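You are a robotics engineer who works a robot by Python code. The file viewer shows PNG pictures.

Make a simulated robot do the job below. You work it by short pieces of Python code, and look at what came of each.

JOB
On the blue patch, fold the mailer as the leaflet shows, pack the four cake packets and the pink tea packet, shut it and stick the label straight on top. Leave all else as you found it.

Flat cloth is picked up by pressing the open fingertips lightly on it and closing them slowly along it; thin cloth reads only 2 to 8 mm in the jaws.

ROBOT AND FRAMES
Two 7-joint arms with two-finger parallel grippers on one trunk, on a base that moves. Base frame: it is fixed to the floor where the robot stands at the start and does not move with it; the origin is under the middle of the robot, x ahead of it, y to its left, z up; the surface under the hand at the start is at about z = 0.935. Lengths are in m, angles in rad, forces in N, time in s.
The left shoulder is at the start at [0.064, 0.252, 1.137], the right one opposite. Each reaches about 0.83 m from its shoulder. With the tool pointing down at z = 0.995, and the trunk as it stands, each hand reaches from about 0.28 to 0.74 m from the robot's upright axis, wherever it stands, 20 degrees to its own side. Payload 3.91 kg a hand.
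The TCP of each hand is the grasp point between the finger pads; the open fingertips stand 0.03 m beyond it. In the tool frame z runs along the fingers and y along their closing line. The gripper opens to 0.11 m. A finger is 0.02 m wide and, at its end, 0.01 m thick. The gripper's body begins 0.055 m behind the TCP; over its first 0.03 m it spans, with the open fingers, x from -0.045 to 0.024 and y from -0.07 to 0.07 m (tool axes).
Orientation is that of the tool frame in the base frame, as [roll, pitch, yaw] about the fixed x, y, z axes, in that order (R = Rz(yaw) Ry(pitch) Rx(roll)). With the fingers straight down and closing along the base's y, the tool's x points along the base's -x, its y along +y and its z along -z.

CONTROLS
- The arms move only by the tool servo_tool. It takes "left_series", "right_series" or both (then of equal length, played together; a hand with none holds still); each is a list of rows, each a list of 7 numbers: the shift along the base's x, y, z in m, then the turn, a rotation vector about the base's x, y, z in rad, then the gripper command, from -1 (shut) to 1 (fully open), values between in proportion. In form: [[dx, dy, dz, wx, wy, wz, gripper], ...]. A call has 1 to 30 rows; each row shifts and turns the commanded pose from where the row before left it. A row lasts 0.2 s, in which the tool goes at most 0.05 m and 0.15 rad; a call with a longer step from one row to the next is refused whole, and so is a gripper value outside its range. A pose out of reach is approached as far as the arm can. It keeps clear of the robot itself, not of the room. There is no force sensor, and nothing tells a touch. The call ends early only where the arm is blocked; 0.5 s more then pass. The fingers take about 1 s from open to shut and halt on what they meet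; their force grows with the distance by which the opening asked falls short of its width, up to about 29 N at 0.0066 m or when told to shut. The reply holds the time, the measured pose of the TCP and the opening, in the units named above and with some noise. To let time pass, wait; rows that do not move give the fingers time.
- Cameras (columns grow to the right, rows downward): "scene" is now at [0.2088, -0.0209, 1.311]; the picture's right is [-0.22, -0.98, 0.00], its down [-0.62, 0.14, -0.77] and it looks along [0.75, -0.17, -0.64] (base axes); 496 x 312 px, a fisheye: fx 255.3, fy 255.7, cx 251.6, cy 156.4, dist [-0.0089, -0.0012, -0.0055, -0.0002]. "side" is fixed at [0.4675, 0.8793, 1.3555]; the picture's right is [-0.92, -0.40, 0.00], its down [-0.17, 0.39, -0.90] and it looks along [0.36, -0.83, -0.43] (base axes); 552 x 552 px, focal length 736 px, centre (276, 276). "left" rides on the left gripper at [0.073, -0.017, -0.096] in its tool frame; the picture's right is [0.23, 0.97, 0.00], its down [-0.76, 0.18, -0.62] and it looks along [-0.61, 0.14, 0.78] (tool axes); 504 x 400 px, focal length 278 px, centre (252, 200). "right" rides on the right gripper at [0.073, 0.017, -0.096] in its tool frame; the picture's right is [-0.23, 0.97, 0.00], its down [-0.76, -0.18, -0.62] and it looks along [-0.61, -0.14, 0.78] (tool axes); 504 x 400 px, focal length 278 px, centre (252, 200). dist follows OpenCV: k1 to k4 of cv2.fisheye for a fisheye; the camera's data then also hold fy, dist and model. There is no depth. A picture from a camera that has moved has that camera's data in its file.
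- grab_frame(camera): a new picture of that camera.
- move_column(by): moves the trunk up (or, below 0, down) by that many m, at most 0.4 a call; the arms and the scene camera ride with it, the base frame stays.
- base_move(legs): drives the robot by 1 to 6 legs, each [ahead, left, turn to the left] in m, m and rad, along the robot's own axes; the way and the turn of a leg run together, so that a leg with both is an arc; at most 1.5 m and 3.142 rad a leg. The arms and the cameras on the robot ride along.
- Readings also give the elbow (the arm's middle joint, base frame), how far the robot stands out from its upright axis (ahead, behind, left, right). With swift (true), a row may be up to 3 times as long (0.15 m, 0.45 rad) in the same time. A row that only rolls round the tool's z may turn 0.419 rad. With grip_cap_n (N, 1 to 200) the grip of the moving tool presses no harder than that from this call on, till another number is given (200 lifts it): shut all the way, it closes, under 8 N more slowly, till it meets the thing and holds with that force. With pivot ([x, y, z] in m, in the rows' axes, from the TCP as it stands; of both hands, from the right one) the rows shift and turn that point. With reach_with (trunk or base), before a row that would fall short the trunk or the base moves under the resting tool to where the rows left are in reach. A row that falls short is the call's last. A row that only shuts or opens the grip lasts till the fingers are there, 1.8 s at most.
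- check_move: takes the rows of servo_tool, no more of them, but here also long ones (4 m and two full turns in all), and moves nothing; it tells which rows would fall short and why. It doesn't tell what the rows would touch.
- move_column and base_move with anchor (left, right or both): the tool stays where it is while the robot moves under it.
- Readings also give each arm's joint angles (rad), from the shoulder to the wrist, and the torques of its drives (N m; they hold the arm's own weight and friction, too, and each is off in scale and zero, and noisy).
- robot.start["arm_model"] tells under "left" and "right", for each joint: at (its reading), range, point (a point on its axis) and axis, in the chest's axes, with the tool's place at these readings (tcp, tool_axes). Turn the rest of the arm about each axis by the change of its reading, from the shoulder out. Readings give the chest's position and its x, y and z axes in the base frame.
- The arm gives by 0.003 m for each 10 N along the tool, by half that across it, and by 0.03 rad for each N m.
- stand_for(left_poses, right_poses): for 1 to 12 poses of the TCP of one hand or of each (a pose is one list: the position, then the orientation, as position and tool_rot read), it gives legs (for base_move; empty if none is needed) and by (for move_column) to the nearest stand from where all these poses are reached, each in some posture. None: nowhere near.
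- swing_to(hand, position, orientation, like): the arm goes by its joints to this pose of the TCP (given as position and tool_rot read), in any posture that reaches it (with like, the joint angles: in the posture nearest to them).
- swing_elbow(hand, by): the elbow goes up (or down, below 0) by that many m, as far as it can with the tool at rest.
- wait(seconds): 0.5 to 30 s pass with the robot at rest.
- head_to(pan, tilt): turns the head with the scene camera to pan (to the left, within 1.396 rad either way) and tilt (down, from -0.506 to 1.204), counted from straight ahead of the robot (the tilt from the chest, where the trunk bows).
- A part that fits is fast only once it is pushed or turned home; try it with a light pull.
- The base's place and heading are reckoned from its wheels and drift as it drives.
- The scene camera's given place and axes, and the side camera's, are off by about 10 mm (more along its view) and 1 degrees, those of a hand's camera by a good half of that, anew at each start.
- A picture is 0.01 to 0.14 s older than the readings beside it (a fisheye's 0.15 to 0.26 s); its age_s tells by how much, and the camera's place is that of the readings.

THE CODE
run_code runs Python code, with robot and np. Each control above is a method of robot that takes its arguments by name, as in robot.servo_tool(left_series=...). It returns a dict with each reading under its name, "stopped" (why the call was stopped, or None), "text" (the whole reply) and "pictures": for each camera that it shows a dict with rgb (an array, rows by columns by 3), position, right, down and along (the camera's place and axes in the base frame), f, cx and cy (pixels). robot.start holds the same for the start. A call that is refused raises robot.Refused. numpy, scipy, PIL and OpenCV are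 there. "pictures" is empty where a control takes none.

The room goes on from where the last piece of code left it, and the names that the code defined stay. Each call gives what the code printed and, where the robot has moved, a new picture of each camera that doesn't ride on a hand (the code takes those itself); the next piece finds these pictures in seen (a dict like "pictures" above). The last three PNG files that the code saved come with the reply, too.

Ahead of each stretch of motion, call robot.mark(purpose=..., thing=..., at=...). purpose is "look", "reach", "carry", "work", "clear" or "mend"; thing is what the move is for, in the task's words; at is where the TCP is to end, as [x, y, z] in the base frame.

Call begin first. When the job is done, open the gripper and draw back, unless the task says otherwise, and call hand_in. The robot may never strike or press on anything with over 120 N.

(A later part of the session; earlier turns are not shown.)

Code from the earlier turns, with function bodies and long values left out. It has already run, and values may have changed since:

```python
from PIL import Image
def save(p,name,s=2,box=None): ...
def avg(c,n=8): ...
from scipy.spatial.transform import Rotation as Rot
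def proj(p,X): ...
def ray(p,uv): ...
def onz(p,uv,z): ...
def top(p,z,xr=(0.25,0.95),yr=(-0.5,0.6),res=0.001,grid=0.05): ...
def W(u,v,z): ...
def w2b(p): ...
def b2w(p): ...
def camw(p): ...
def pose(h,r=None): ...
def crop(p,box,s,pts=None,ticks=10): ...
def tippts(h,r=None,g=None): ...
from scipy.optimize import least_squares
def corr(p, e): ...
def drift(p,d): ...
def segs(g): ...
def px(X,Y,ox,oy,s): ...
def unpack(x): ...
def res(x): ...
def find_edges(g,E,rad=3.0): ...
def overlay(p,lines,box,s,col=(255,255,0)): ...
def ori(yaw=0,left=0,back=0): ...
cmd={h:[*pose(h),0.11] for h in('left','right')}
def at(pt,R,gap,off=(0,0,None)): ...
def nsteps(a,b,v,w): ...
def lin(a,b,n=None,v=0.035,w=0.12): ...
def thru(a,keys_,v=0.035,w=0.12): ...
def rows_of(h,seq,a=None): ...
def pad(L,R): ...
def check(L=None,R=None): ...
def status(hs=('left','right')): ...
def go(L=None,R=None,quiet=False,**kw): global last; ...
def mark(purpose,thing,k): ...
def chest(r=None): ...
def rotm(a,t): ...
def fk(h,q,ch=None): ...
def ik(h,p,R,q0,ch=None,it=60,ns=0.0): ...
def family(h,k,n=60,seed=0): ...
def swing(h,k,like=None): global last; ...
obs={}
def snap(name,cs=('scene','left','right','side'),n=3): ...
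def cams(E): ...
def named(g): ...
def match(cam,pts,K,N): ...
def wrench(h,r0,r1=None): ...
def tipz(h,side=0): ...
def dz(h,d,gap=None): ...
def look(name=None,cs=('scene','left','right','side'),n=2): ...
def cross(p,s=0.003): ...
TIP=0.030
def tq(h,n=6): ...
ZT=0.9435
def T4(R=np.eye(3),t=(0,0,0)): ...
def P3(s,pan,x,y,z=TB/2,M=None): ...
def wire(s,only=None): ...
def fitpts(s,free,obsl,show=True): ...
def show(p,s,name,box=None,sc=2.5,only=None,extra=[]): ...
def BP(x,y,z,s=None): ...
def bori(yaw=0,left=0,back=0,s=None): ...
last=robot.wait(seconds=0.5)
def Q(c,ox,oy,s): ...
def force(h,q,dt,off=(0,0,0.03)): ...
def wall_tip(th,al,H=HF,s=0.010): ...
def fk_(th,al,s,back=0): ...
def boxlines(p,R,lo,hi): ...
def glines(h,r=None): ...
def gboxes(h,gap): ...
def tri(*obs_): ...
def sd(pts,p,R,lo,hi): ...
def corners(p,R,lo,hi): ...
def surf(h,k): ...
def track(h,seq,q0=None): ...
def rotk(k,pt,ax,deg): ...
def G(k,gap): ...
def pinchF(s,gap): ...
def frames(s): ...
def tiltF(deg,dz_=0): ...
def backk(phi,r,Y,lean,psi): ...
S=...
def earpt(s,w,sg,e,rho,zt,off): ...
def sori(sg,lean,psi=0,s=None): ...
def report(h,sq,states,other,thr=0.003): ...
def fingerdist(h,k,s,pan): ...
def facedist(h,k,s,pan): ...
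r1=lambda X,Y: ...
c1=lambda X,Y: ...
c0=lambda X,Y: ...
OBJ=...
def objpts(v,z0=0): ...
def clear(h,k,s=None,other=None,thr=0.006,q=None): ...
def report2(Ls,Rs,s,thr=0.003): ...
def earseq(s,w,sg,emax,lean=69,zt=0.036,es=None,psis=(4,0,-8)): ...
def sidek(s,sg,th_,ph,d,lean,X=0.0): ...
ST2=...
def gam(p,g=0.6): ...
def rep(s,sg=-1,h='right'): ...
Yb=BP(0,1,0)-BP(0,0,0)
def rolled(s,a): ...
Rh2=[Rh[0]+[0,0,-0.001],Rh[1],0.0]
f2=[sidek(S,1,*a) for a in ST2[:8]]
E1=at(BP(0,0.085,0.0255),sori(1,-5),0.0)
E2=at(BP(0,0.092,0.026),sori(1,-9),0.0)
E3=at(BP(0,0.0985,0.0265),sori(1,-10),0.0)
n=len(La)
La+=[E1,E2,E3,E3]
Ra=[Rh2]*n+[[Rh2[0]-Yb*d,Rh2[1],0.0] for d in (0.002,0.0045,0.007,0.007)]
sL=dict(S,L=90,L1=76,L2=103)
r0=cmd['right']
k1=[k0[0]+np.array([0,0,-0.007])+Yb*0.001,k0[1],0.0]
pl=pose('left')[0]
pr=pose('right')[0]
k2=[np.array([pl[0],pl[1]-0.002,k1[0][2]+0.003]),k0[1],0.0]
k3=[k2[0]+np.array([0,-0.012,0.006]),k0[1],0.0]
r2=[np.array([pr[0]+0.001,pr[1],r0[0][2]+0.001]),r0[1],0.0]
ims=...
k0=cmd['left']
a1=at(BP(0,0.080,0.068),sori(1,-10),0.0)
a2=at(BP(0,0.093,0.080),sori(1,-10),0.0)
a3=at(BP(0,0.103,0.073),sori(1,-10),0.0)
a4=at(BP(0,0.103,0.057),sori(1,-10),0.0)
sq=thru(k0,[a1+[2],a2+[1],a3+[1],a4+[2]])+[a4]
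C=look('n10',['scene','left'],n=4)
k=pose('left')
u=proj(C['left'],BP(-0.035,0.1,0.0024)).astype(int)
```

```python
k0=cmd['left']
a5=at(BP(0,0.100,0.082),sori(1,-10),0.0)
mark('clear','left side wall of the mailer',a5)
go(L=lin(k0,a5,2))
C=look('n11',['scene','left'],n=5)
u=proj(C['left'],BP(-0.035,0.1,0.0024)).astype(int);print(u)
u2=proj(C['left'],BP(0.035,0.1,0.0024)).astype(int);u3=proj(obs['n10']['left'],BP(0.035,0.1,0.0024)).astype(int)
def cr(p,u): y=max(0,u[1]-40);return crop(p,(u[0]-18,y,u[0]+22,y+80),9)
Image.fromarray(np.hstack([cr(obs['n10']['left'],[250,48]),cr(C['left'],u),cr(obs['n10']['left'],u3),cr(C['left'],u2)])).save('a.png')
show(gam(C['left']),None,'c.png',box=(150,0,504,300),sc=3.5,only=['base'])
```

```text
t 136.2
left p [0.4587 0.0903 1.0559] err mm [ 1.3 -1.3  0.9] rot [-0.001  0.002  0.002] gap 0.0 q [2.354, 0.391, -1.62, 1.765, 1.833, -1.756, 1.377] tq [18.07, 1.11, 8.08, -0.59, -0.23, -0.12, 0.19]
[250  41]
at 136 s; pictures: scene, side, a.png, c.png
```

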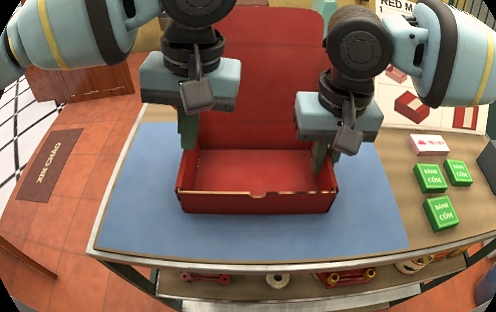

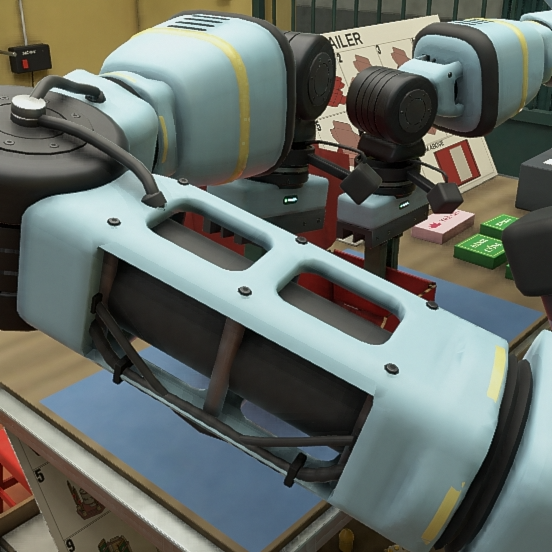

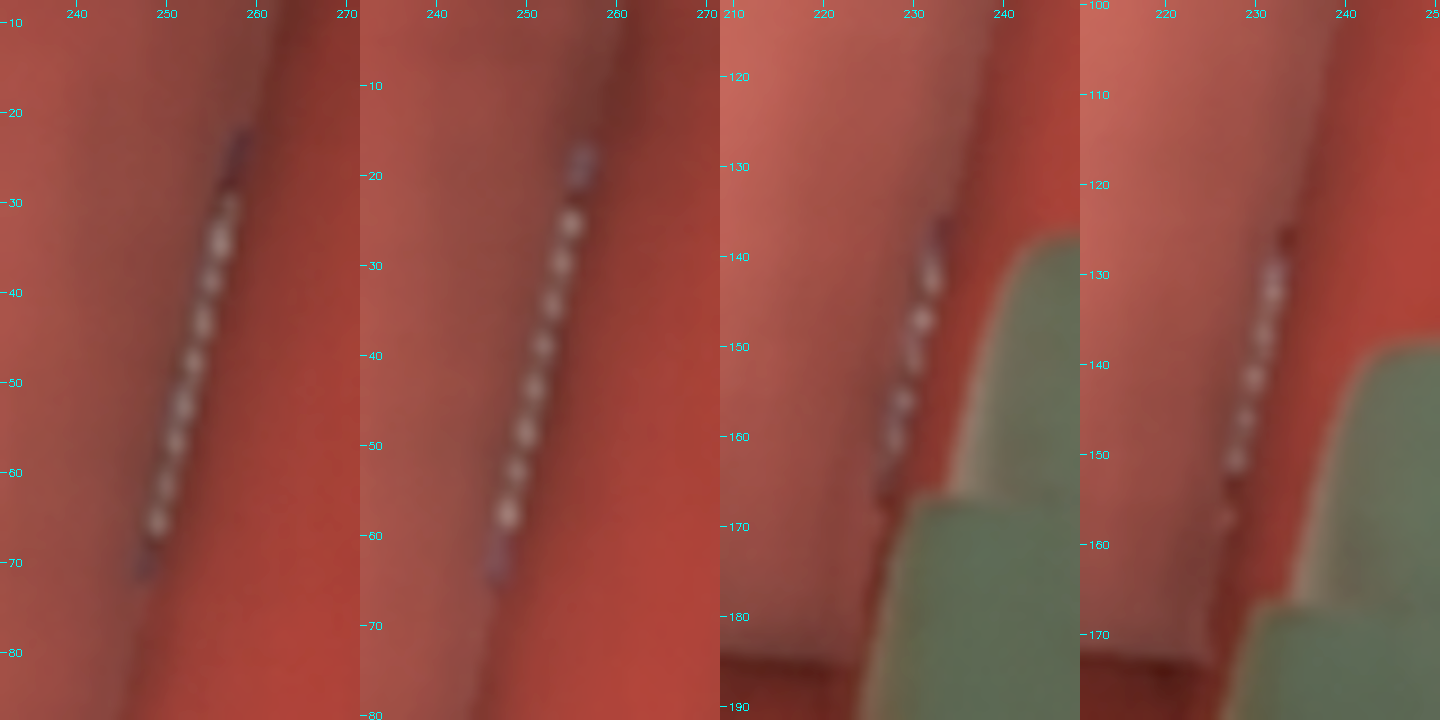

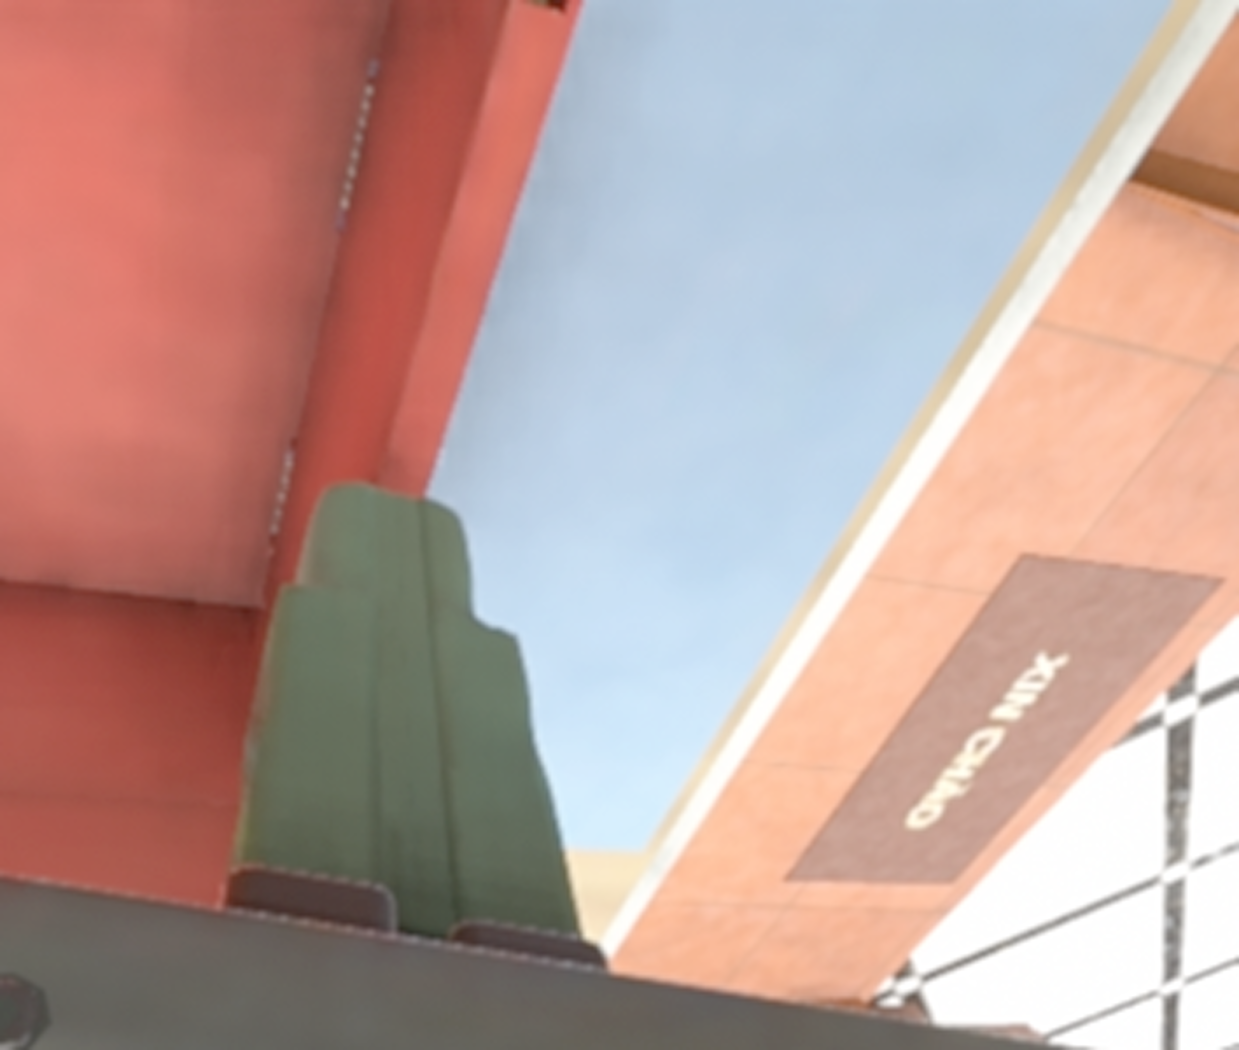

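```python
r0=cmd['right'];l0=cmd['left']
b0=[r0[0]+[0,0,0.003],r0[1],0.028]
b1=at(BP(0,-0.1055,0.074),bori(0),0.028);b2=at(BP(0,-0.1195,0.076),bori(0),0.028);b3=at(BP(0,-0.120,0.057),bori(0),0.028)
b4=at(BP(0,-0.126,0.082),bori(0),0.034)
def top_(n,z,gap,dy=0,**k): 
    o=OBJ[n];return at([o[0],o[1],ZT+z],ori(o[2]+dy,**k),gap)
print(OBJ)
h1=top_('c1',0.075,0.082)
Rs=thru(r0,[b0+[2],b1+[2],b2+[1],b3+[2]])+[b3]
Rs2=thru(b3,[b4+[1],h1],v=0.04)
Lw=at(BP(0.04,0.23,0.20),bori(-75,12),0.022)
Ls=thru(l0,[at(BP(0.0,0.14,0.125),bori(-15,-4),0.004),Lw],v=0.035,w=0.14)
report('left',Ls,[S]*len(Ls),r0)
report('right',Rs+Rs2,[S]*len(Rs+Rs2),None)
```

```text
{'c1': [0.369, -0.333, 5, 0.06, 0.06, 0.019], 'c2': [0.449, -0.344, -1, 0.06, 0.06, 0.019], 'c3': [0.46, -0.437, -5, 0.06, 0.06, 0.019], 'c4': [0.704, -0.201, -15, 0.06, 0.06, 0.019], 'tea': [0.54, -0.391, 2, 0.05, 0.1, 0.021], 'printer': [0.465, -0.61, 0, 0.135, 0.135, 0.08]}
[-0.001  0.113  0.096] [ 2.36  0.45 -1.59  1.79  1.85 -1.76  1.27]  
[-0.001  0.127  0.111] [ 2.37  0.51 -1.55  1.81  1.86 -1.77  1.15]  
[-0.002  0.14   0.125] [ 2.38  0.56 -1.52  1.81  1.89 -1.79  1.03]  
[0.004 0.151 0.134] [ 2.38  0.6  -1.49  1.81  1.88 -1.79  0.87]  
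[0.009 0.163 0.144] [ 2.37  0.64 -1.46  1.81  1.88 -1.79  0.7 ]  
[0.014 0.174 0.153] [ 2.36  0.68 -1.43  1.79  1.88 -1.8   0.53]  
[0.019 0.185 0.162] [ 2.36  0.71 -1.4   1.77  1.89 -1.8   0.36]  
[0.024 0.196 0.172] [ 2.35  0.74 -1.37  1.74  1.9  -1.81  0.19]  
[0.028 0.208 0.181] [ 2.34  0.76 -1.34  1.71  1.91 -1.83  0.01]  
[0.033 0.219 0.191] [ 2.33  0.78 -1.31  1.66  1.93 -1.85 -0.16]  
[0.037 0.23  0.2  ] [ 2.33  0.79 -1.28  1.61  1.95 -1.87 -0.33]  
[ 0.001 -0.105  0.025] [ 2.4   0.53 -1.84  1.89  1.84 -1.4   1.29]  f+/R2:1 f-/R:3 F+/R1:2 F+/R2:2 F-/R:3 F-/R1:3
[ 0.001 -0.105  0.027] [ 2.41  0.53 -1.84  1.89  1.85 -1.41  1.29]  
[ 0.001 -0.105  0.05 ] [ 2.44  0.53 -1.81  1.88  1.89 -1.44  1.27]  
[ 0.001 -0.105  0.074] [ 2.48  0.53 -1.78  1.85  1.93 -1.48  1.26]  
[ 0.001 -0.119  0.076] [ 2.48  0.57 -1.79  1.87  1.93 -1.49  1.24]  
[ 0.001 -0.12   0.066] [ 2.47  0.57 -1.8   1.88  1.91 -1.48  1.24]  f+/R:1 f+/R1:-2 f+/R2:-2
[ 0.001 -0.12   0.057] [ 2.45  0.57 -1.81  1.89  1.9  -1.46  1.25]  f+/BR:1 f+/R:1 f+/R1:-5 f+/R2:-5
[ 0.001 -0.12   0.057] [ 2.45  0.57 -1.81  1.89  1.9  -1.46  1.25]  f+/BR:1 f+/R:1 f+/R1:-5 f+/R2:-5
[ 0.001 -0.126  0.082] [ 2.49  0.59 -1.78  1.87  1.94 -1.51  1.22]  
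[-0.014 -0.16   0.081] [ 2.51  0.7  -1.79  1.96  1.93 -1.52  1.19]  
[-0.029 -0.194  0.08 ] [ 2.53  0.81 -1.8   2.05  1.92 -1.54  1.15]  
[-0.044 -0.228  0.079] [ 2.54  0.93 -1.81  2.12  1.91 -1.57  1.1 ]  
[-0.059 -0.262  0.077] [ 2.56  1.05 -1.82  2.17  1.9  -1.6   1.03]  
[-0.074 -0.296  0.076] [ 2.58  1.17 -1.82  2.22  1.88 -1.65  0.95]  
[-0.09  -0.33   0.075] [ 2.61  1.3  -1.83  2.24  1.87 -1.7   0.86]
at 136 s; pictures: none, as the robot has not moved
```

```python
mark('work','right side wall of the mailer',b3)
go(Ls[:len(Rs)],Rs)
C=look('n12',['right'],n=3)
show(gam(C['right']),None,'a.png',box=(150,0,400,250),sc=4)
mark('reach','first cake packet',h1)
go(Ls[len(Rs):],Rs2)
C=look('p1',n=3)
def objw(n,z0=0):
    x,y,a,sx,sy,h=OBJ[n];c,s_=np.cos(np.radians(a)),np.sin(np.radians(a))
    return np.array([[x+c*u*sx/2-s_*v*sy/2,y+s_*u*sx/2+c*v*sy/2,ZT+z0+h] for u,v in((-1,-1),(-1,1),(1,1),(1,-1),(-1,-1))])
show(C['right'],None,'b.png',box=(0,0,504,330),sc=2.5,extra=[objw(n) for n in OBJ])
show(gam(C['side']),S,'c.png',box=(100,60,552,500),sc=2.5,extra=[objw(n) for n in OBJ])
```

```text
t 138.6
left p [0.4811 0.1961 1.1458] err mm [-0.1 -0.4  0.9] rot [ 0.004 -0.006  0.003] gap 0.0148 q [2.309, 0.737, -1.354, 1.749, 1.873, -1.812, 0.188] tq [17.57, -0.61, 7.66, -0.06, -0.24, 0.11, 0.2]
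right p [ 0.4578 -0.1217  1.0401] err mm [-2.1  1.5  9.6] rot [ 0.012 -0.005 -0.001] gap 0.0274 q [2.436, 0.572, -1.799, 1.885, 1.894, -1.457, 1.244] tq [8.53, -1.89, 2.47, -0.83, -0.08, 0.15, 0.06]
t 141.2
left p [0.4943 0.2334 1.1752] err mm [-1.5 -0.1  2.4] rot [-0.003  0.001 -0.001] gap 0.022 q [2.339, 0.792, -1.306, 1.611, 1.957, -1.857, -0.344] tq [16.55, -0.26, 7.74, 0.35, -0.1, 0.26, 0.17]
right p [ 0.3681 -0.3336  1.0527] err mm [-0.9 -0.6  4.2] rot [ 0.001 -0.003 -0.002] gap 0.0815 q [2.592, 1.297, -1.801, 2.246, 1.869, -1.71, 0.869] tq [7.98, -5.07, 6.85, -2.57, 0.0, 0.05, 0.1]
at 141 s; pictures: scene, side, a.png, b.png, c.png
```

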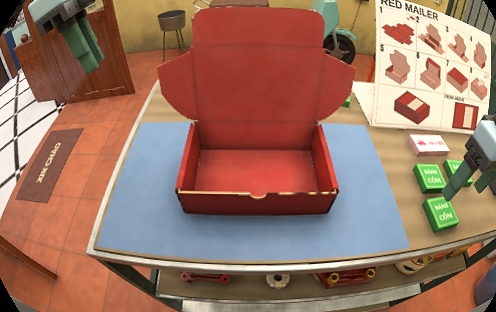

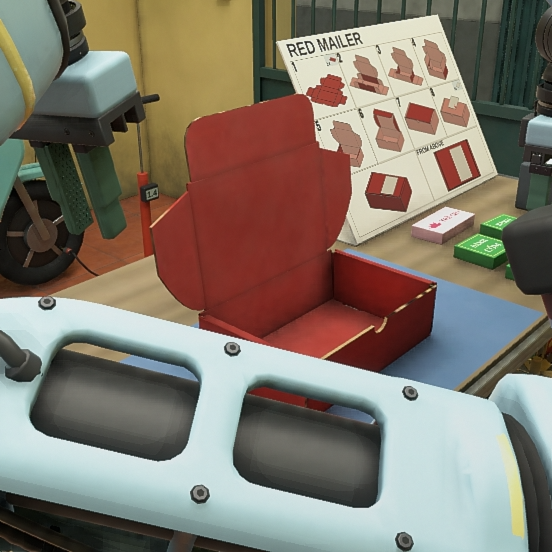

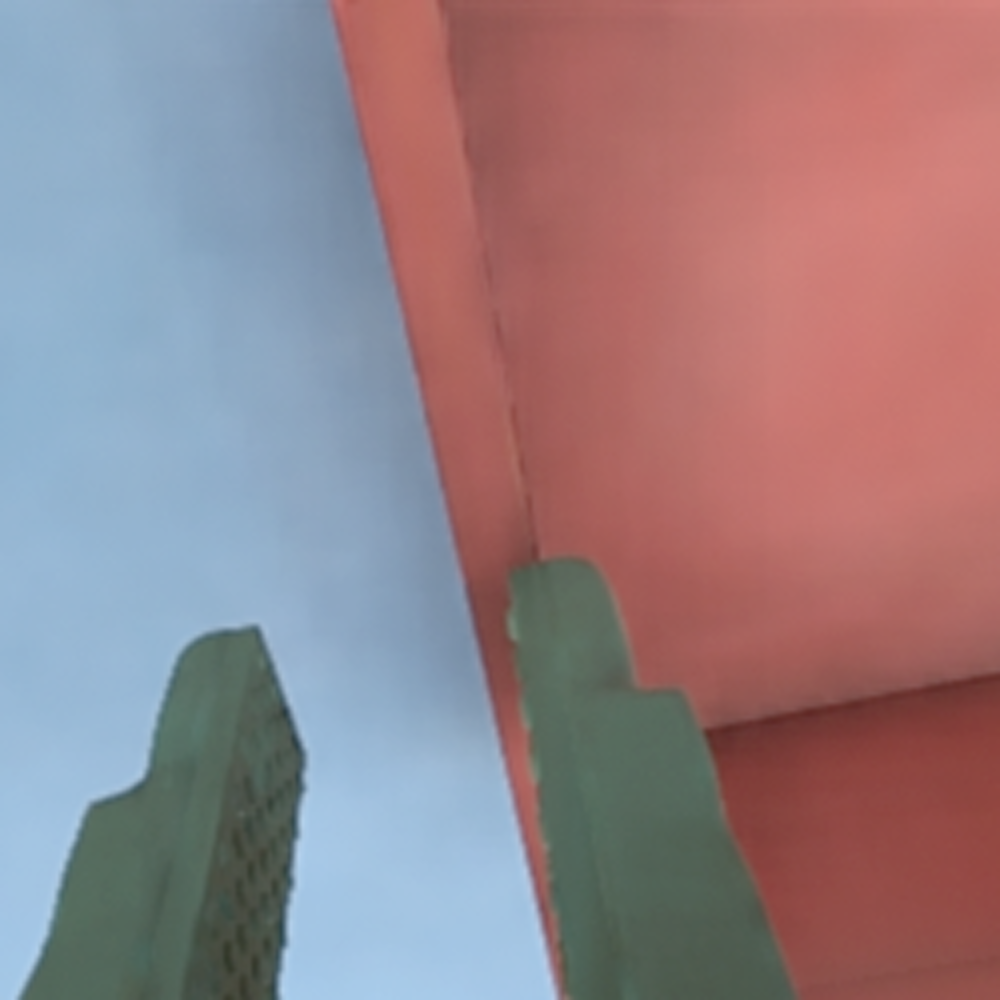

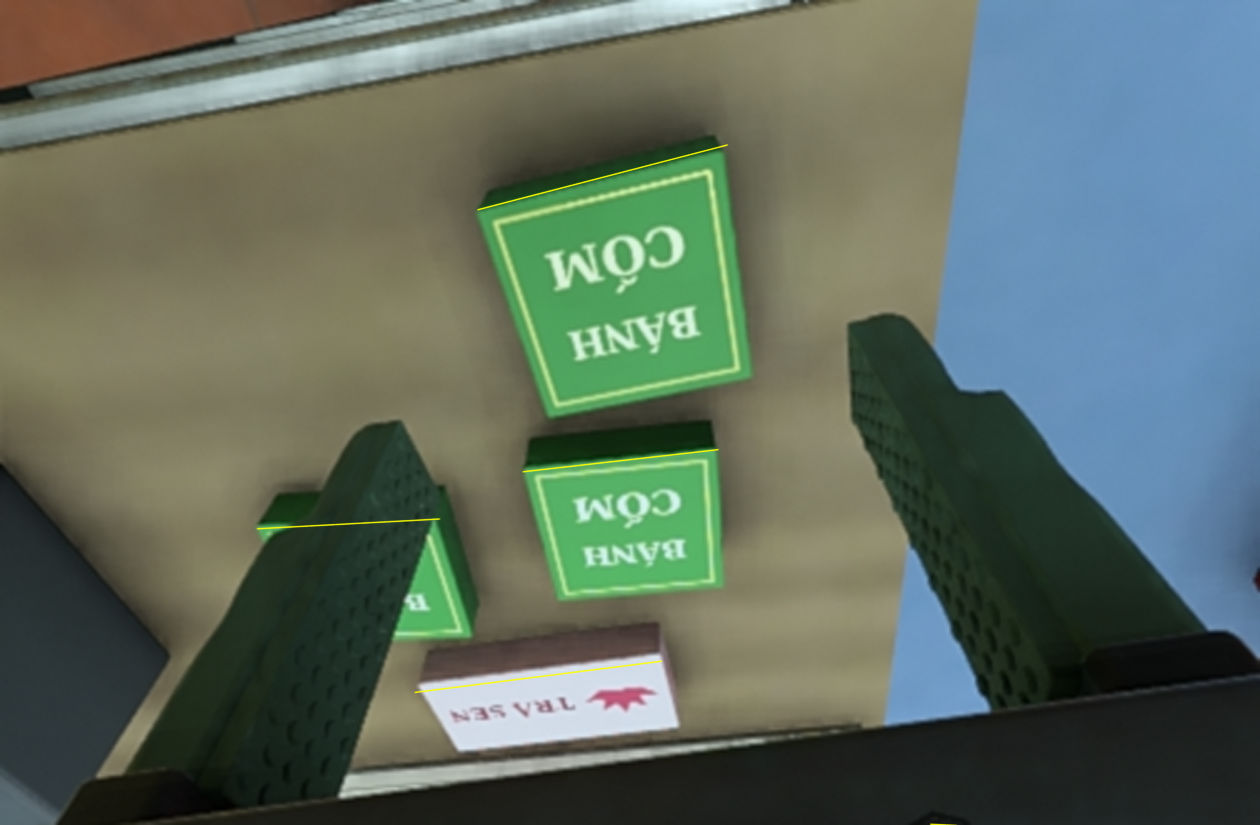

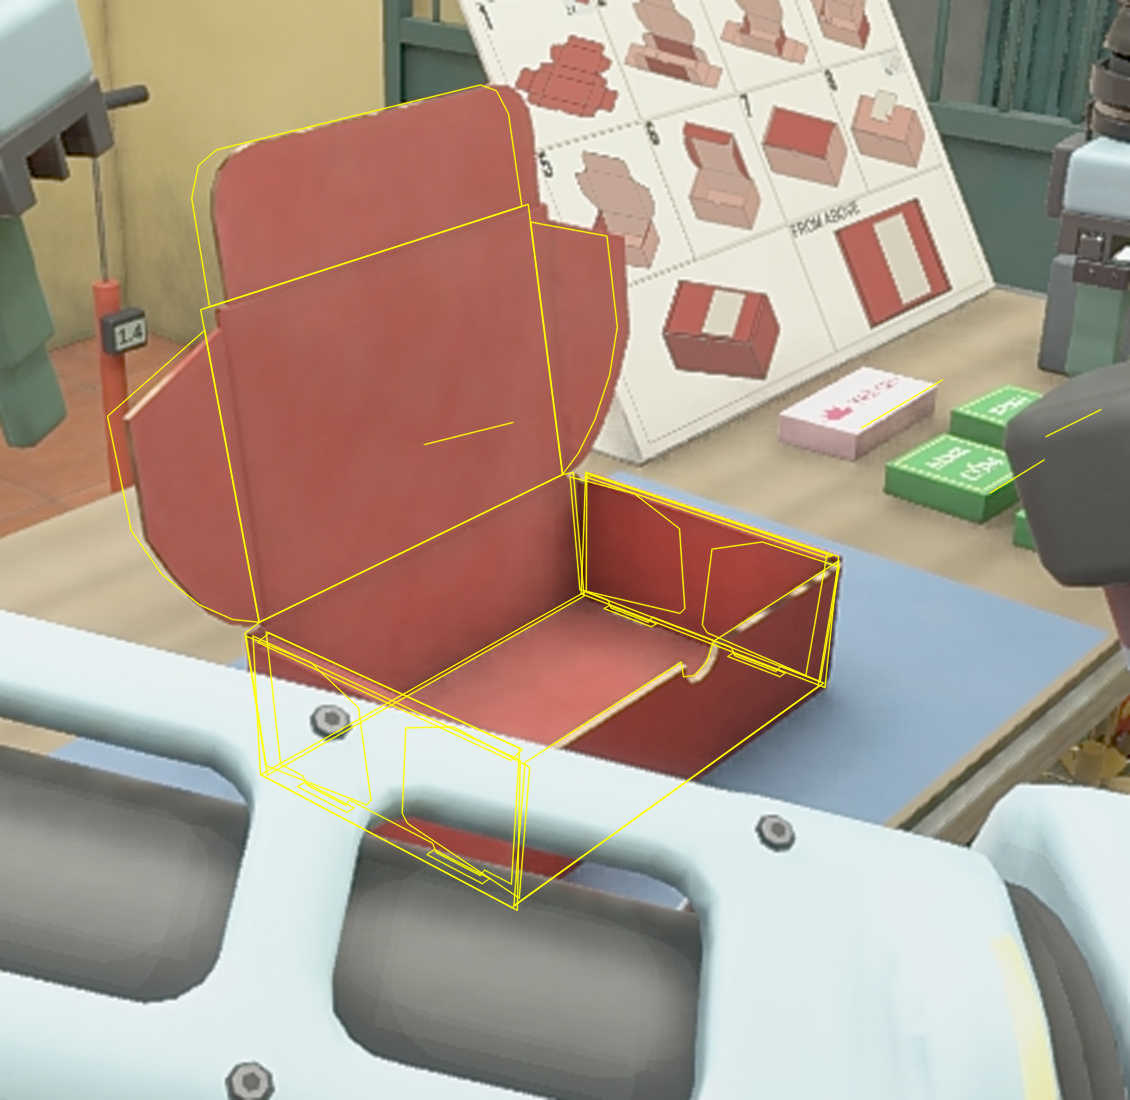

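```python
def fitobj(n,obsl,free=(0,1,2,3,4,5),z0=0.0):
    o=np.array(OBJ[n],float);free=list(free);sc=np.array([1e-3,1e-3,1,1e-3,1e-3,1e-3])[free]
    def pt(o,u,v,w):
        c,s_=np.cos(np.radians(o[2])),np.sin(np.radians(o[2]));return np.array([o[0]+c*u*o[3]/2-s_*v*o[4]/2,o[1]+s_*u*o[3]/2+c*v*o[4]/2,ZT+z0+w*o[5]])
    def rs(x):
        o2=o.copy();o2[free]+=x*sc;return np.concatenate([proj(c,pt(o2,*q))-uv for c,_,q,uv in obsl]+[x*0.01])
    so=least_squares(rs,np.zeros(len(free)));o[free]+=so.x*sc;print(n,np.round(o,4).tolist(),np.round(so.fun[:-len(free)],1).tolist());return o.tolist()
q=Q(C['right'],0,0,2.5);qd=Q(C['side'],100,60,2.5)
o1=fitobj('c1',[q(0,(-1,-1,1),478,210),q(0,(-1,1,1),722,147),q(0,(1,1,1),751,376),q(0,(1,-1,1),549,417),q(0,(-1,-1,0),486,192),q(0,(-1,1,0),714,135)])
o2=fitobj('c2',[q(0,(-1,-1,1),525,470),q(0,(-1,1,1),717,449),q(0,(1,1,1),723,586),q(0,(1,-1,1),559,601),q(0,(-1,-1,0),530,437),q(0,(-1,1,0),711,421)])
o3=fitobj('c3',[q(0,(-1,-1,1),258,528),q(0,(-1,-1,0),274,494),q(0,(-1,1,0),444,486),q(0,(1,1,1),472,637),q(0,(1,1,0),478,605)],free=(0,1,2))
ot=fitobj('tea',[q(0,(-1,-1,1),419,685),q(0,(-1,1,1),664,655),q(0,(1,1,1),679,728),q(0,(1,-1,1),458,751),q(0,(-1,-1,0),428,650),q(0,(-1,1,0),658,623)])
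show(gam(C['scene']),S,'b.png',box=(130,0,400,230),sc=4.5)
```

```text
c1 [0.3706, -0.3342, 4.4238, 0.0607, 0.06, 0.0149] [-0.4, -0.4, -0.3, 0.6, 0.2, -0.1, 0.3, -0.0, 0.1, 0.0, 0.2, -0.1]
c2 [0.4496, -0.3443, -1.8781, 0.0593, 0.0594, 0.0172] [-0.1, -0.4, -0.0, 0.3, -0.0, 0.1, -0.1, -0.1, 0.2, 0.5, 0.0, -0.5]
c3 [0.4602, -0.4385, -5.1881, 0.06, 0.06, 0.019] [-2.1, 0.4, 0.5, -0.3, 1.1, -0.7, -0.0, 1.7, 0.7, -0.4]
tea [0.5408, -0.3907, 1.2347, 0.0495, 0.0994, 0.0172] [-0.0, -0.2, -0.6, 0.2, -0.3, -0.1, 0.0, 0.2, 0.0, 0.3, 0.9, -0.3]
at 141 s; pictures: b.png
```

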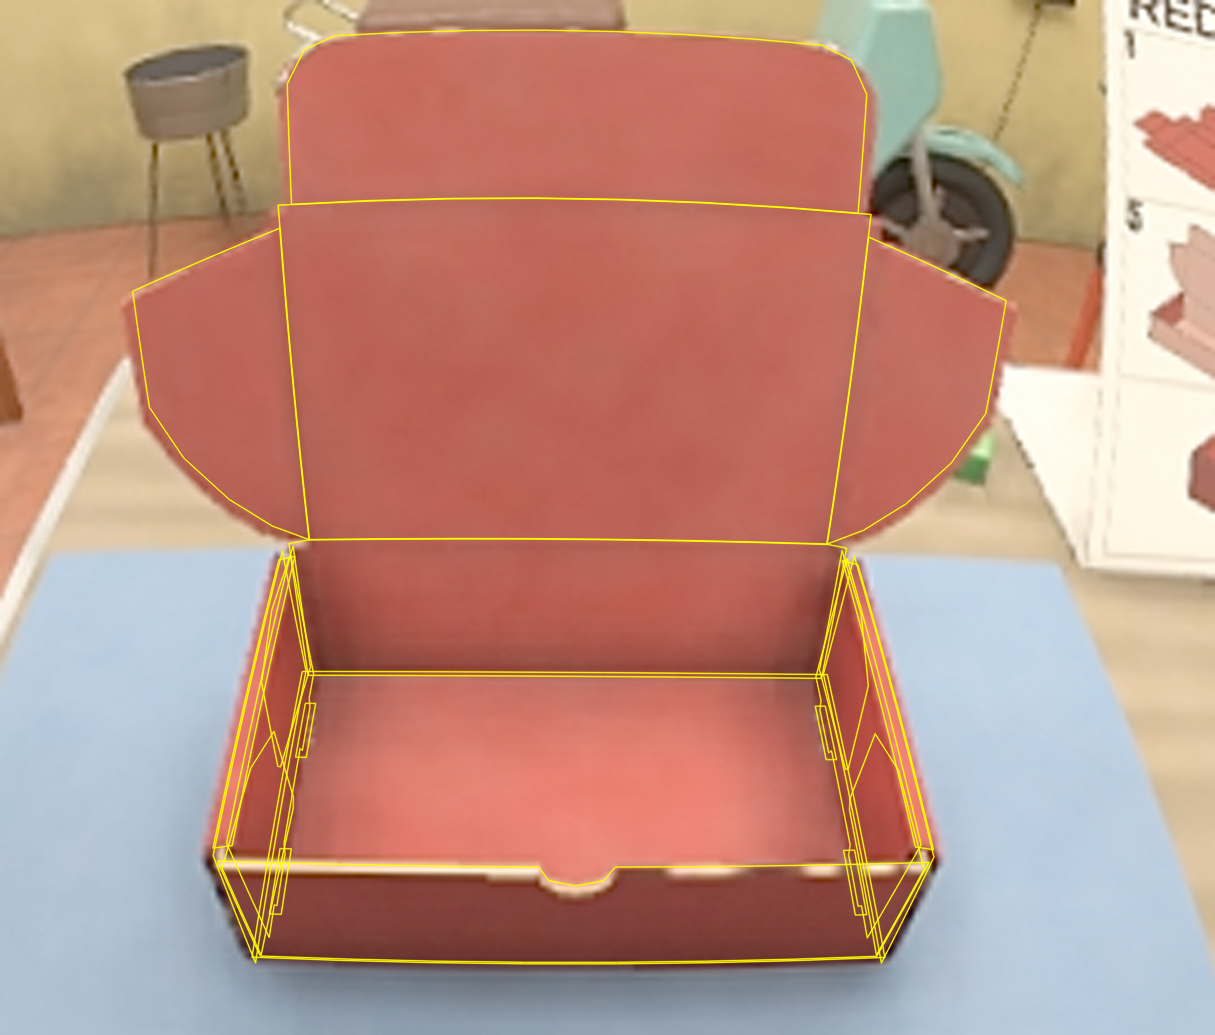

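```python
from scipy.interpolate import PchipInterpolator
from scipy.spatial.transform import Slerp
OBJ['c1']=[0.370,-0.3338,4.4,0.06,0.06,0.017];OBJ['c2']=[0.4496,-0.3443,-1.8,0.06,0.06,0.017];OBJ['c3']=[0.460,-0.438,-5.1,0.06,0.06,0.017];OBJ['c4'][5]=0.017;OBJ['tea']=[0.5408,-0.3907,1.3,0.05,0.10,0.018]
S['B']=84
def flow(a,keys,v=0.042,w=0.13,ease=(1,1)):
    "smooth path of the fingertips through keys, slower at the ends"
    ks=[a]+[k[:3] for k in keys];P_=np.array([k[0]+k[1]@[0,0,TIP] for k in ks])
    d=[max(np.linalg.norm(ks[i+1][0]-ks[i][0])/v,np.linalg.norm(P_[i+1]-P_[i])/v,Rot.from_matrix(ks[i+1][1]@ks[i][1].T).magnitude()/w,0.3) for i in range(len(ks)-1)]
    u=np.r_[0,np.cumsum(d)];f=PchipInterpolator(u,P_);sl=Slerp(u,Rot.from_matrix([k[1] for k in ks]));g=[k[2] for k in ks]
    for extra in range(0,12):
        n=int(np.ceil(u[-1]+0.5*ease[0]+0.7*ease[1]))+extra;wt=np.ones(n)
        if ease[0] and n>2: wt[0]=0.5
        if ease[1] and n>3: wt[-1]=0.35;wt[-2]=0.75
        t=np.cumsum(wt)/wt.sum()*u[-1];t[-1]=u[-1];out=[]
        for x in t:
            R=sl(min(x,u[-1])).as_matrix();out.append([f(x)-R@[0,0,TIP],R,float(np.interp(x,u,g))])
        pr=[a]+out
        if max(np.linalg.norm(pr[i+1][0]-pr[i][0]) for i in range(n))<0.0485 and max(Rot.from_matrix(pr[i+1][1]@pr[i][1].T).magnitude() for i in range(n))<0.148: break
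    return out
LB=10
def gk(n,z,gap,dx=0,dy=0):
    o=OBJ[n];return at([o[0]+dx,o[1]+dy,ZT+z],rotm(np.array([0,0,1.]),np.radians(o[2]))@ori(0,back=LB),gap)
def bk(X,Y,z,gap): return at(BP(X,Y,z),bori(0,back=LB),gap)
SLOT={'c1':(0.029,0.044,0.0024),'c2':(0.029,0.044,0.0194),'c3':(0.029,-0.044,0.0024),'c4':(0.029,-0.044,0.0194),'tea':(-0.031,0,0.0024)}
def carry(n,a,zg):
    X,Y,z=SLOT[n];o=OBJ[n]
    up=[a[0]+[0,0.004,0.035],a[1],0.0]
    return flow(a,[up,bk(0.012 if o[0]>0.42 else -0.02,-0.19,0.092,0),bk(X-0.008,min(Y-0.02,-0.04),0.098,0),bk(X-0.001,Y,z+zg+0.035,0),bk(X,Y,z+zg,0)])
for n in ['c1','c2','c3']:
    g=gk(n,0.004,0.0);sq=carry(n,g,0.004);sq=[G(k,0.06) for k in sq];print(n,len(sq))
    keep=OBJ.pop(n);report('right',sq,[S]*len(sq),cmd['left'],thr=0.008);OBJ[n]=keep
```

```text
c1 14
[-0.089 -0.329  0.026] [ 2.51  1.41 -1.86  2.41  1.6  -1.52  0.91]  
[-0.086 -0.319  0.051] [ 2.55  1.36 -1.82  2.39  1.68 -1.56  0.95]  
[-0.07  -0.291  0.068] [ 2.56  1.24 -1.8   2.34  1.72 -1.56  1.04]  
[-0.048 -0.253  0.081] [ 2.56  1.07 -1.79  2.27  1.76 -1.53  1.14]  
[-0.027 -0.212  0.09 ] [ 2.55  0.91 -1.77  2.18  1.78 -1.51  1.22]  
[-0.013 -0.176  0.093] [ 2.54  0.78 -1.76  2.1   1.79 -1.49  1.27]  
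[-0.    -0.138  0.095] [ 2.52  0.66 -1.75  2.02  1.79 -1.47  1.32]  
[ 0.01  -0.099  0.097] [ 2.51  0.54 -1.75  1.93  1.8  -1.46  1.35]  
[ 0.019 -0.061  0.098] [ 2.5   0.42 -1.74  1.84  1.81 -1.46  1.37]  
[ 0.023 -0.024  0.096] [ 2.49  0.31 -1.73  1.75  1.81 -1.45  1.39]  
[0.025 0.018 0.077] [ 2.45  0.19 -1.74  1.66  1.79 -1.42  1.43]  
[0.027 0.043 0.047] [ 2.4   0.11 -1.77  1.61  1.75 -1.38  1.45]  
[0.028 0.044 0.021] [ 2.37  0.1  -1.81  1.62  1.71 -1.35  1.47]  
[0.028 0.044 0.006] [ 2.35  0.1  -1.82  1.62  1.69 -1.32  1.48]  f+/table:5 f+/base:2 f-/table:5 f-/base:2
c2 14
[-0.009 -0.34   0.025] [ 2.46  1.24 -1.88  2.13  1.59 -1.46  0.91]  
[-0.008 -0.33   0.05 ] [ 2.5   1.21 -1.85  2.12  1.64 -1.51  0.92]  
[-0.003 -0.301  0.067] [ 2.51  1.12 -1.83  2.11  1.69 -1.52  0.98]  
[ 0.005 -0.26   0.081] [ 2.52  1.   -1.8   2.08  1.72 -1.52  1.06]  
[ 0.011 -0.216  0.089] [ 2.52  0.87 -1.78  2.04  1.75 -1.5   1.14]  
[ 0.015 -0.178  0.093] [ 2.51  0.76 -1.77  2.    1.77 -1.49  1.2 ]  
[ 0.017 -0.14   0.095] [ 2.51  0.65 -1.76  1.96  1.78 -1.48  1.27]  
[ 0.019 -0.102  0.097] [ 2.5   0.54 -1.74  1.9   1.79 -1.47  1.32]  
[ 0.02  -0.064  0.098] [ 2.49  0.43 -1.73  1.84  1.8  -1.46  1.36]  
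[ 0.022 -0.027  0.097] [ 2.48  0.32 -1.73  1.76  1.81 -1.46  1.39]  
[0.025 0.016 0.084] [ 2.46  0.19 -1.73  1.66  1.8  -1.44  1.42]  
[0.027 0.044 0.062] [ 2.42  0.11 -1.75  1.6   1.77 -1.41  1.44]  
[0.028 0.044 0.038] [ 2.39  0.11 -1.78  1.61  1.74 -1.37  1.46]  
[0.028 0.044 0.023] [ 2.37  0.1  -1.8   1.62  1.71 -1.35  1.47]  
c3 15
[ 0.002 -0.433  0.025] [ 2.47  1.39 -1.89  1.97  1.57 -1.5   0.66]  
[ 0.002 -0.425  0.047] [ 2.5   1.37 -1.87  1.97  1.61 -1.54  0.67]  
[ 0.003 -0.402  0.06 ] [ 2.52  1.32 -1.85  1.99  1.63 -1.56  0.72]  
[ 0.004 -0.368  0.07 ] [ 2.53  1.25 -1.84  2.02  1.66 -1.56  0.8 ]  
[ 0.007 -0.326  0.078] [ 2.53  1.16 -1.82  2.04  1.69 -1.55  0.91]  
[ 0.009 -0.28   0.084] [ 2.53  1.04 -1.81  2.05  1.72 -1.53  1.01]  
[ 0.012 -0.235  0.088] [ 2.52  0.92 -1.79  2.04  1.74 -1.51  1.1 ]  
[ 0.014 -0.194  0.092] [ 2.51  0.81 -1.77  2.02  1.76 -1.49  1.17]  
[ 0.016 -0.154  0.094] [ 2.51  0.69 -1.76  1.98  1.78 -1.48  1.25]  
[ 0.018 -0.111  0.096] [ 2.5   0.57 -1.75  1.92  1.79 -1.47  1.31]  
[ 0.02  -0.076  0.098] [ 2.5   0.46 -1.74  1.86  1.8  -1.46  1.35]  
[ 0.024 -0.055  0.09 ] [ 2.48  0.4  -1.74  1.82  1.79 -1.45  1.37]  
[ 0.028 -0.044  0.047] [ 2.42  0.36 -1.79  1.82  1.72 -1.38  1.41]  
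[ 0.029 -0.044  0.02 ] [ 2.37  0.36 -1.82  1.83  1.67 -1.34  1.43]  
[ 0.03  -0.044  0.006] [ 2.35  0.36 -1.84  1.83  1.64 -1.32  1.44]  f+/table:5 f+/base:2 f-/table:5 f-/base:2
at 141 s; pictures: none, as the robot has not moved
```

```python
print(np.round(robot.start['arm_model']['right']['range'],2).tolist())
g=gk('c1',0.003,0.076)
sq=flow(cmd['right'],[gk('c1',0.035,0.08),g],v=0.03,ease=(0,1))
check(R=sq)
mark('reach','first cake packet',g)
go(R=sq,grip_cap_n=12)
go(R=[G(g,0.0)])
k=pose('right');print('tip',k[0]+k[1]@[0,0,TIP]-[0,0,ZT])
C=look('p2',['right'],n=1)
show(C['right'],None,'b.png',box=(0,0,504,330),sc=2)
```

```text
[[-1.15, 2.97], [-0.4, 2.57], [-2.57, 2.57], [0.03, 2.51], [-2.86, 2.86], [-2.01, 2.01], [-3.0, 3.0]]
CHECK: every row is in reach
t 142.4
right p [ 0.3646 -0.3331  0.9773] err mm [-0.2  1.1  1.3] rot [-0.    -0.004  0.001] gap 0.0754 q [2.513, 1.426, -1.936, 2.424, 1.545, -1.477, 0.918] tq [6.85, -4.27, 6.97, -1.17, -0.11, 0.19, 0.06]
t 143.8
right p [ 0.3646 -0.3331  0.9774] err mm [-0.2  1.1  1.4] rot [-0.    -0.004  0.001] gap 0.0595 q [2.513, 1.426, -1.936, 2.424, 1.545, -1.478, 0.918] tq [6.9, -4.7, 6.79, -1.49, -0.12, 0.16, 0.06]
tip [ 0.36992688 -0.33268961  0.00437401]
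at 144 s; pictures: scene, side, b.png
```

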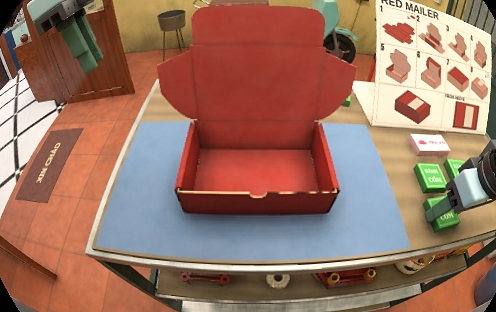

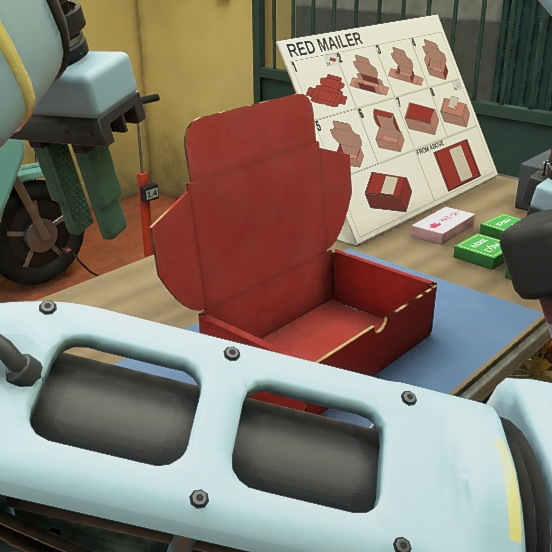

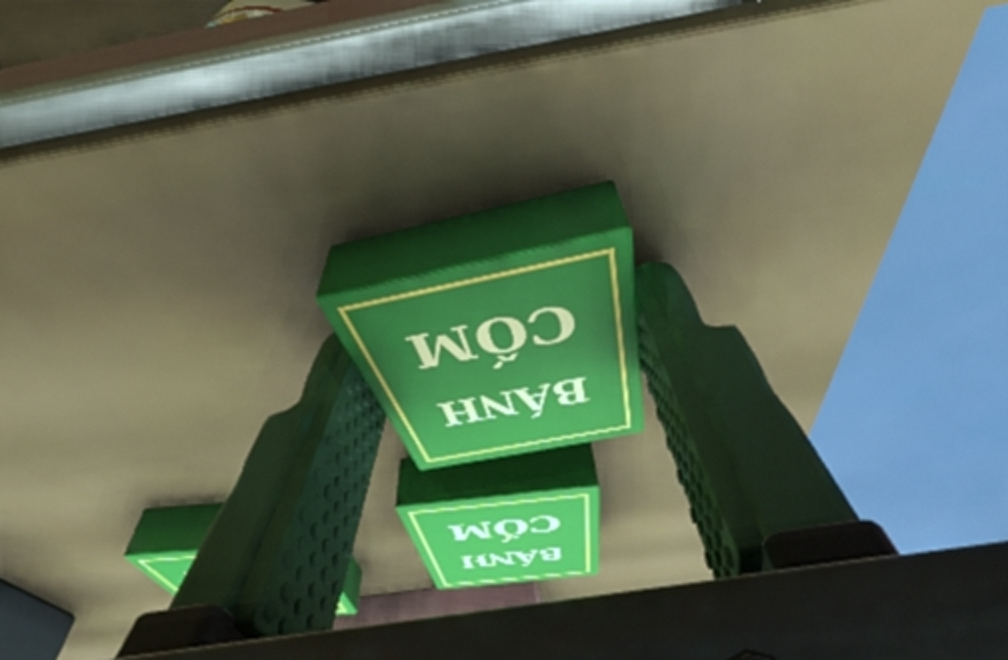

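```python
def cams(name,extra=[]):
    C=look(name,['right','scene'],n=2);show(gam(C['right'],0.8),S,'b.png',box=(0,0,504,330),sc=2,only=['base'],extra=extra);return C
sq=carry('c1',cmd['right'],0.0025)
mark('carry','first cake packet',sq[-1])
go(R=sq)
k=pose('right');print('tip',k[0]+k[1]@[0,0,TIP]-BP(0,0,0))
C=cams('p3')
```

```text
t 147.1
right p [0.4807 0.0425 0.9811] err mm [-1.1  1.4  3.2] rot [0.005 0.002 0.002] gap 0.0595 q [2.367, 0.099, -1.831, 1.632, 1.707, -1.314, 1.482] tq [14.67, 1.04, 6.88, -2.37, -0.01, 0.28, 0.06]
tip [0.02738583 0.04591671 0.00804813]
at 147 s; pictures: scene, side, b.png
```

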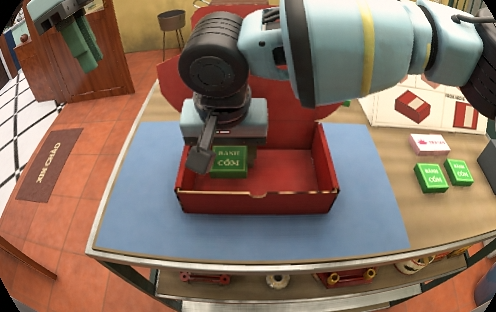

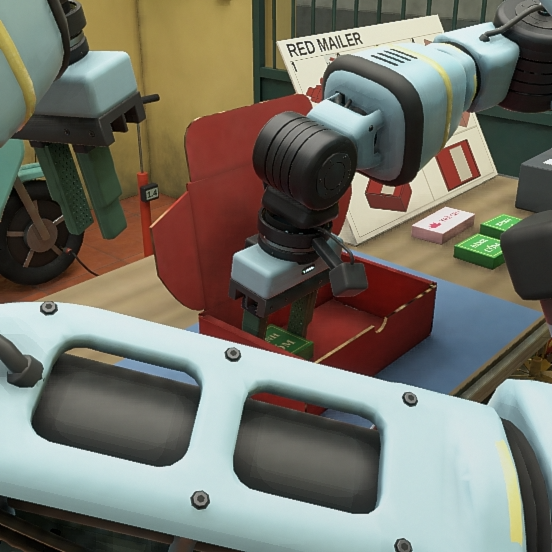

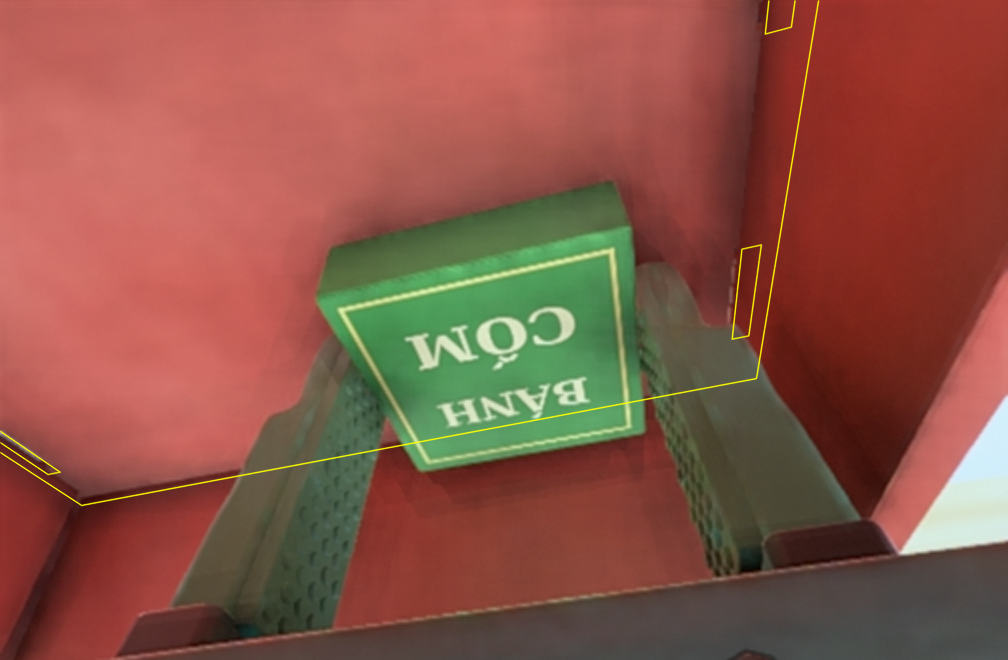

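```python
def letgo(gap=0.071,down=0.0015):
    a=cmd['right'];k=[a[0]-[0,0,down],a[1],0.0]
    return [k,G(k,gap)]
def fetch(prev,n,g0=0.071,gap=0.078):
    X,Y,z=SLOT[prev];o=OBJ[n];a=cmd['right']
    return flow(a,[bk(X-0.002,Y,z+0.04,g0),bk(X-0.012,min(Y-0.025,-0.03),0.090,g0),bk(0.008,-0.17,0.088,gap),gk(n,0.04,gap),gk(n,0.003,gap-0.003)],ease=(1,1))
def setobj(n):
    X,Y,z=SLOT[n];p=BP(X,Y,0);OBJ[n]=[p[0],p[1],S['yaw'],*OBJ[n][3:5],OBJ[n][5]+z]
mark('clear','first cake packet',bk(0.027,0.044,0.045,0))
go(R=letgo(),quiet=True);setobj('c1')
sq=fetch('c1','c2')
report('right',sq,[S]*len(sq),cmd['left'],thr=0.006)
```

```text
[0.028 0.044 0.023] [ 2.39  0.11 -1.81  1.62  1.73 -1.34  1.47]  f+/c1:6 f-/c1:6 F+/L1:5 F+/L2:5
[0.025 0.041 0.053] [ 2.44  0.12 -1.77  1.62  1.78 -1.38  1.45]  
[0.021 0.011 0.078] [ 2.48  0.21 -1.75  1.69  1.81 -1.42  1.43]  
[ 0.018 -0.027  0.09 ] [ 2.51  0.33 -1.75  1.78  1.82 -1.43  1.4 ]  
[ 0.015 -0.061  0.09 ] [ 2.52  0.42 -1.76  1.86  1.81 -1.44  1.38]  
[ 0.014 -0.096  0.089] [ 2.52  0.53 -1.77  1.92  1.8  -1.44  1.34]  
[ 0.012 -0.133  0.089] [ 2.53  0.64 -1.78  1.98  1.79 -1.45  1.29]  
[ 0.01  -0.169  0.088] [ 2.54  0.74 -1.79  2.02  1.78 -1.47  1.23]  
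[ 0.007 -0.208  0.085] [ 2.55  0.86 -1.81  2.06  1.77 -1.48  1.16]  
[ 0.002 -0.253  0.079] [ 2.56  0.99 -1.83  2.09  1.74 -1.5   1.08]  
[-0.003 -0.296  0.069] [ 2.56  1.11 -1.85  2.1   1.71 -1.52  0.98]  
[-0.007 -0.328  0.057] [ 2.55  1.2  -1.87  2.11  1.67 -1.52  0.91]  
[-0.009 -0.341  0.041] [ 2.53  1.24 -1.89  2.12  1.63 -1.5   0.89]  
[-0.009 -0.341  0.018] [ 2.49  1.25 -1.92  2.13  1.59 -1.45  0.9 ]  
[-0.009 -0.341  0.003] [ 2.46  1.25 -1.94  2.14  1.55 -1.42  0.91]  f+/table:1 f+/c2:7 f-/table:1 f-/c2:7
at 148 s; pictures: scene, side
```

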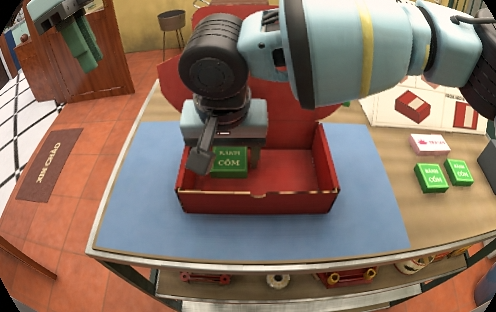

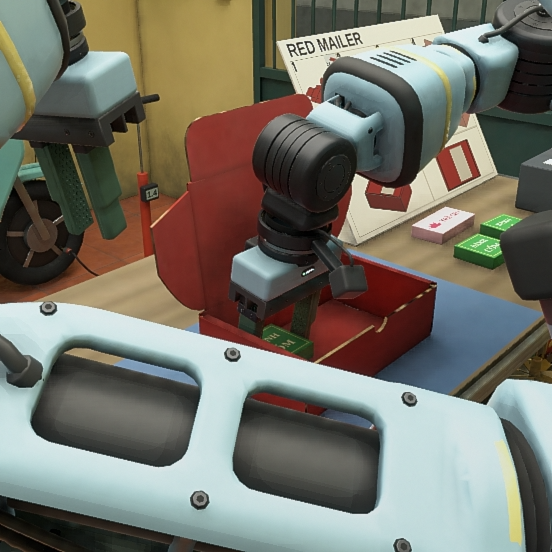

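```python
def tipz(h='right'):
    k=pose(h);return k[0]+k[1]@[0,0,TIP]
def grab(n,thing,sq):
    mark('reach',thing,sq[-1]);ok=go(R=sq,quiet=True) and go(R=[G(sq[-1],0.0)])
    zg=tipz()[2]-ZT;gap=last['right_opening'] if 'right_opening' in last else None
    print('grip z',round(zg,4),'gap',gap);return ok,zg,gap
print([k for k in last.keys()])
ok,zg,gap=grab('c2','second cake packet',sq)
```

```text
['stopped', 'text', 'clock', 'left_position', 'left_tool_rot', 'left_finger_gap', 'left_joint angles', 'left_joint torques', 'left_elbow', 'right_position', 'right_tool_rot', 'right_finger_gap', 'right_joint angles', 'right_joint torques', 'right_elbow', "right joints allow a turn about the tool's z of", 'trunk travel left (down, up)', 'robot x, y, heading', 'stands out', 'chest position', 'chest axes', 'head pan, tilt', 'pictures']
t 152.6
right p [ 0.4434 -0.344   0.9759] err mm [-1.   0.1 -0.1] rot [-0.     0.004 -0.001] gap 0.0597 q [2.426, 1.253, -1.913, 2.142, 1.546, -1.424, 0.915] tq [10.1, -3.47, 7.88, -1.26, -0.13, 0.17, 0.05]
grip z 0.0028 gap None
at 153 s; pictures: scene, side
```

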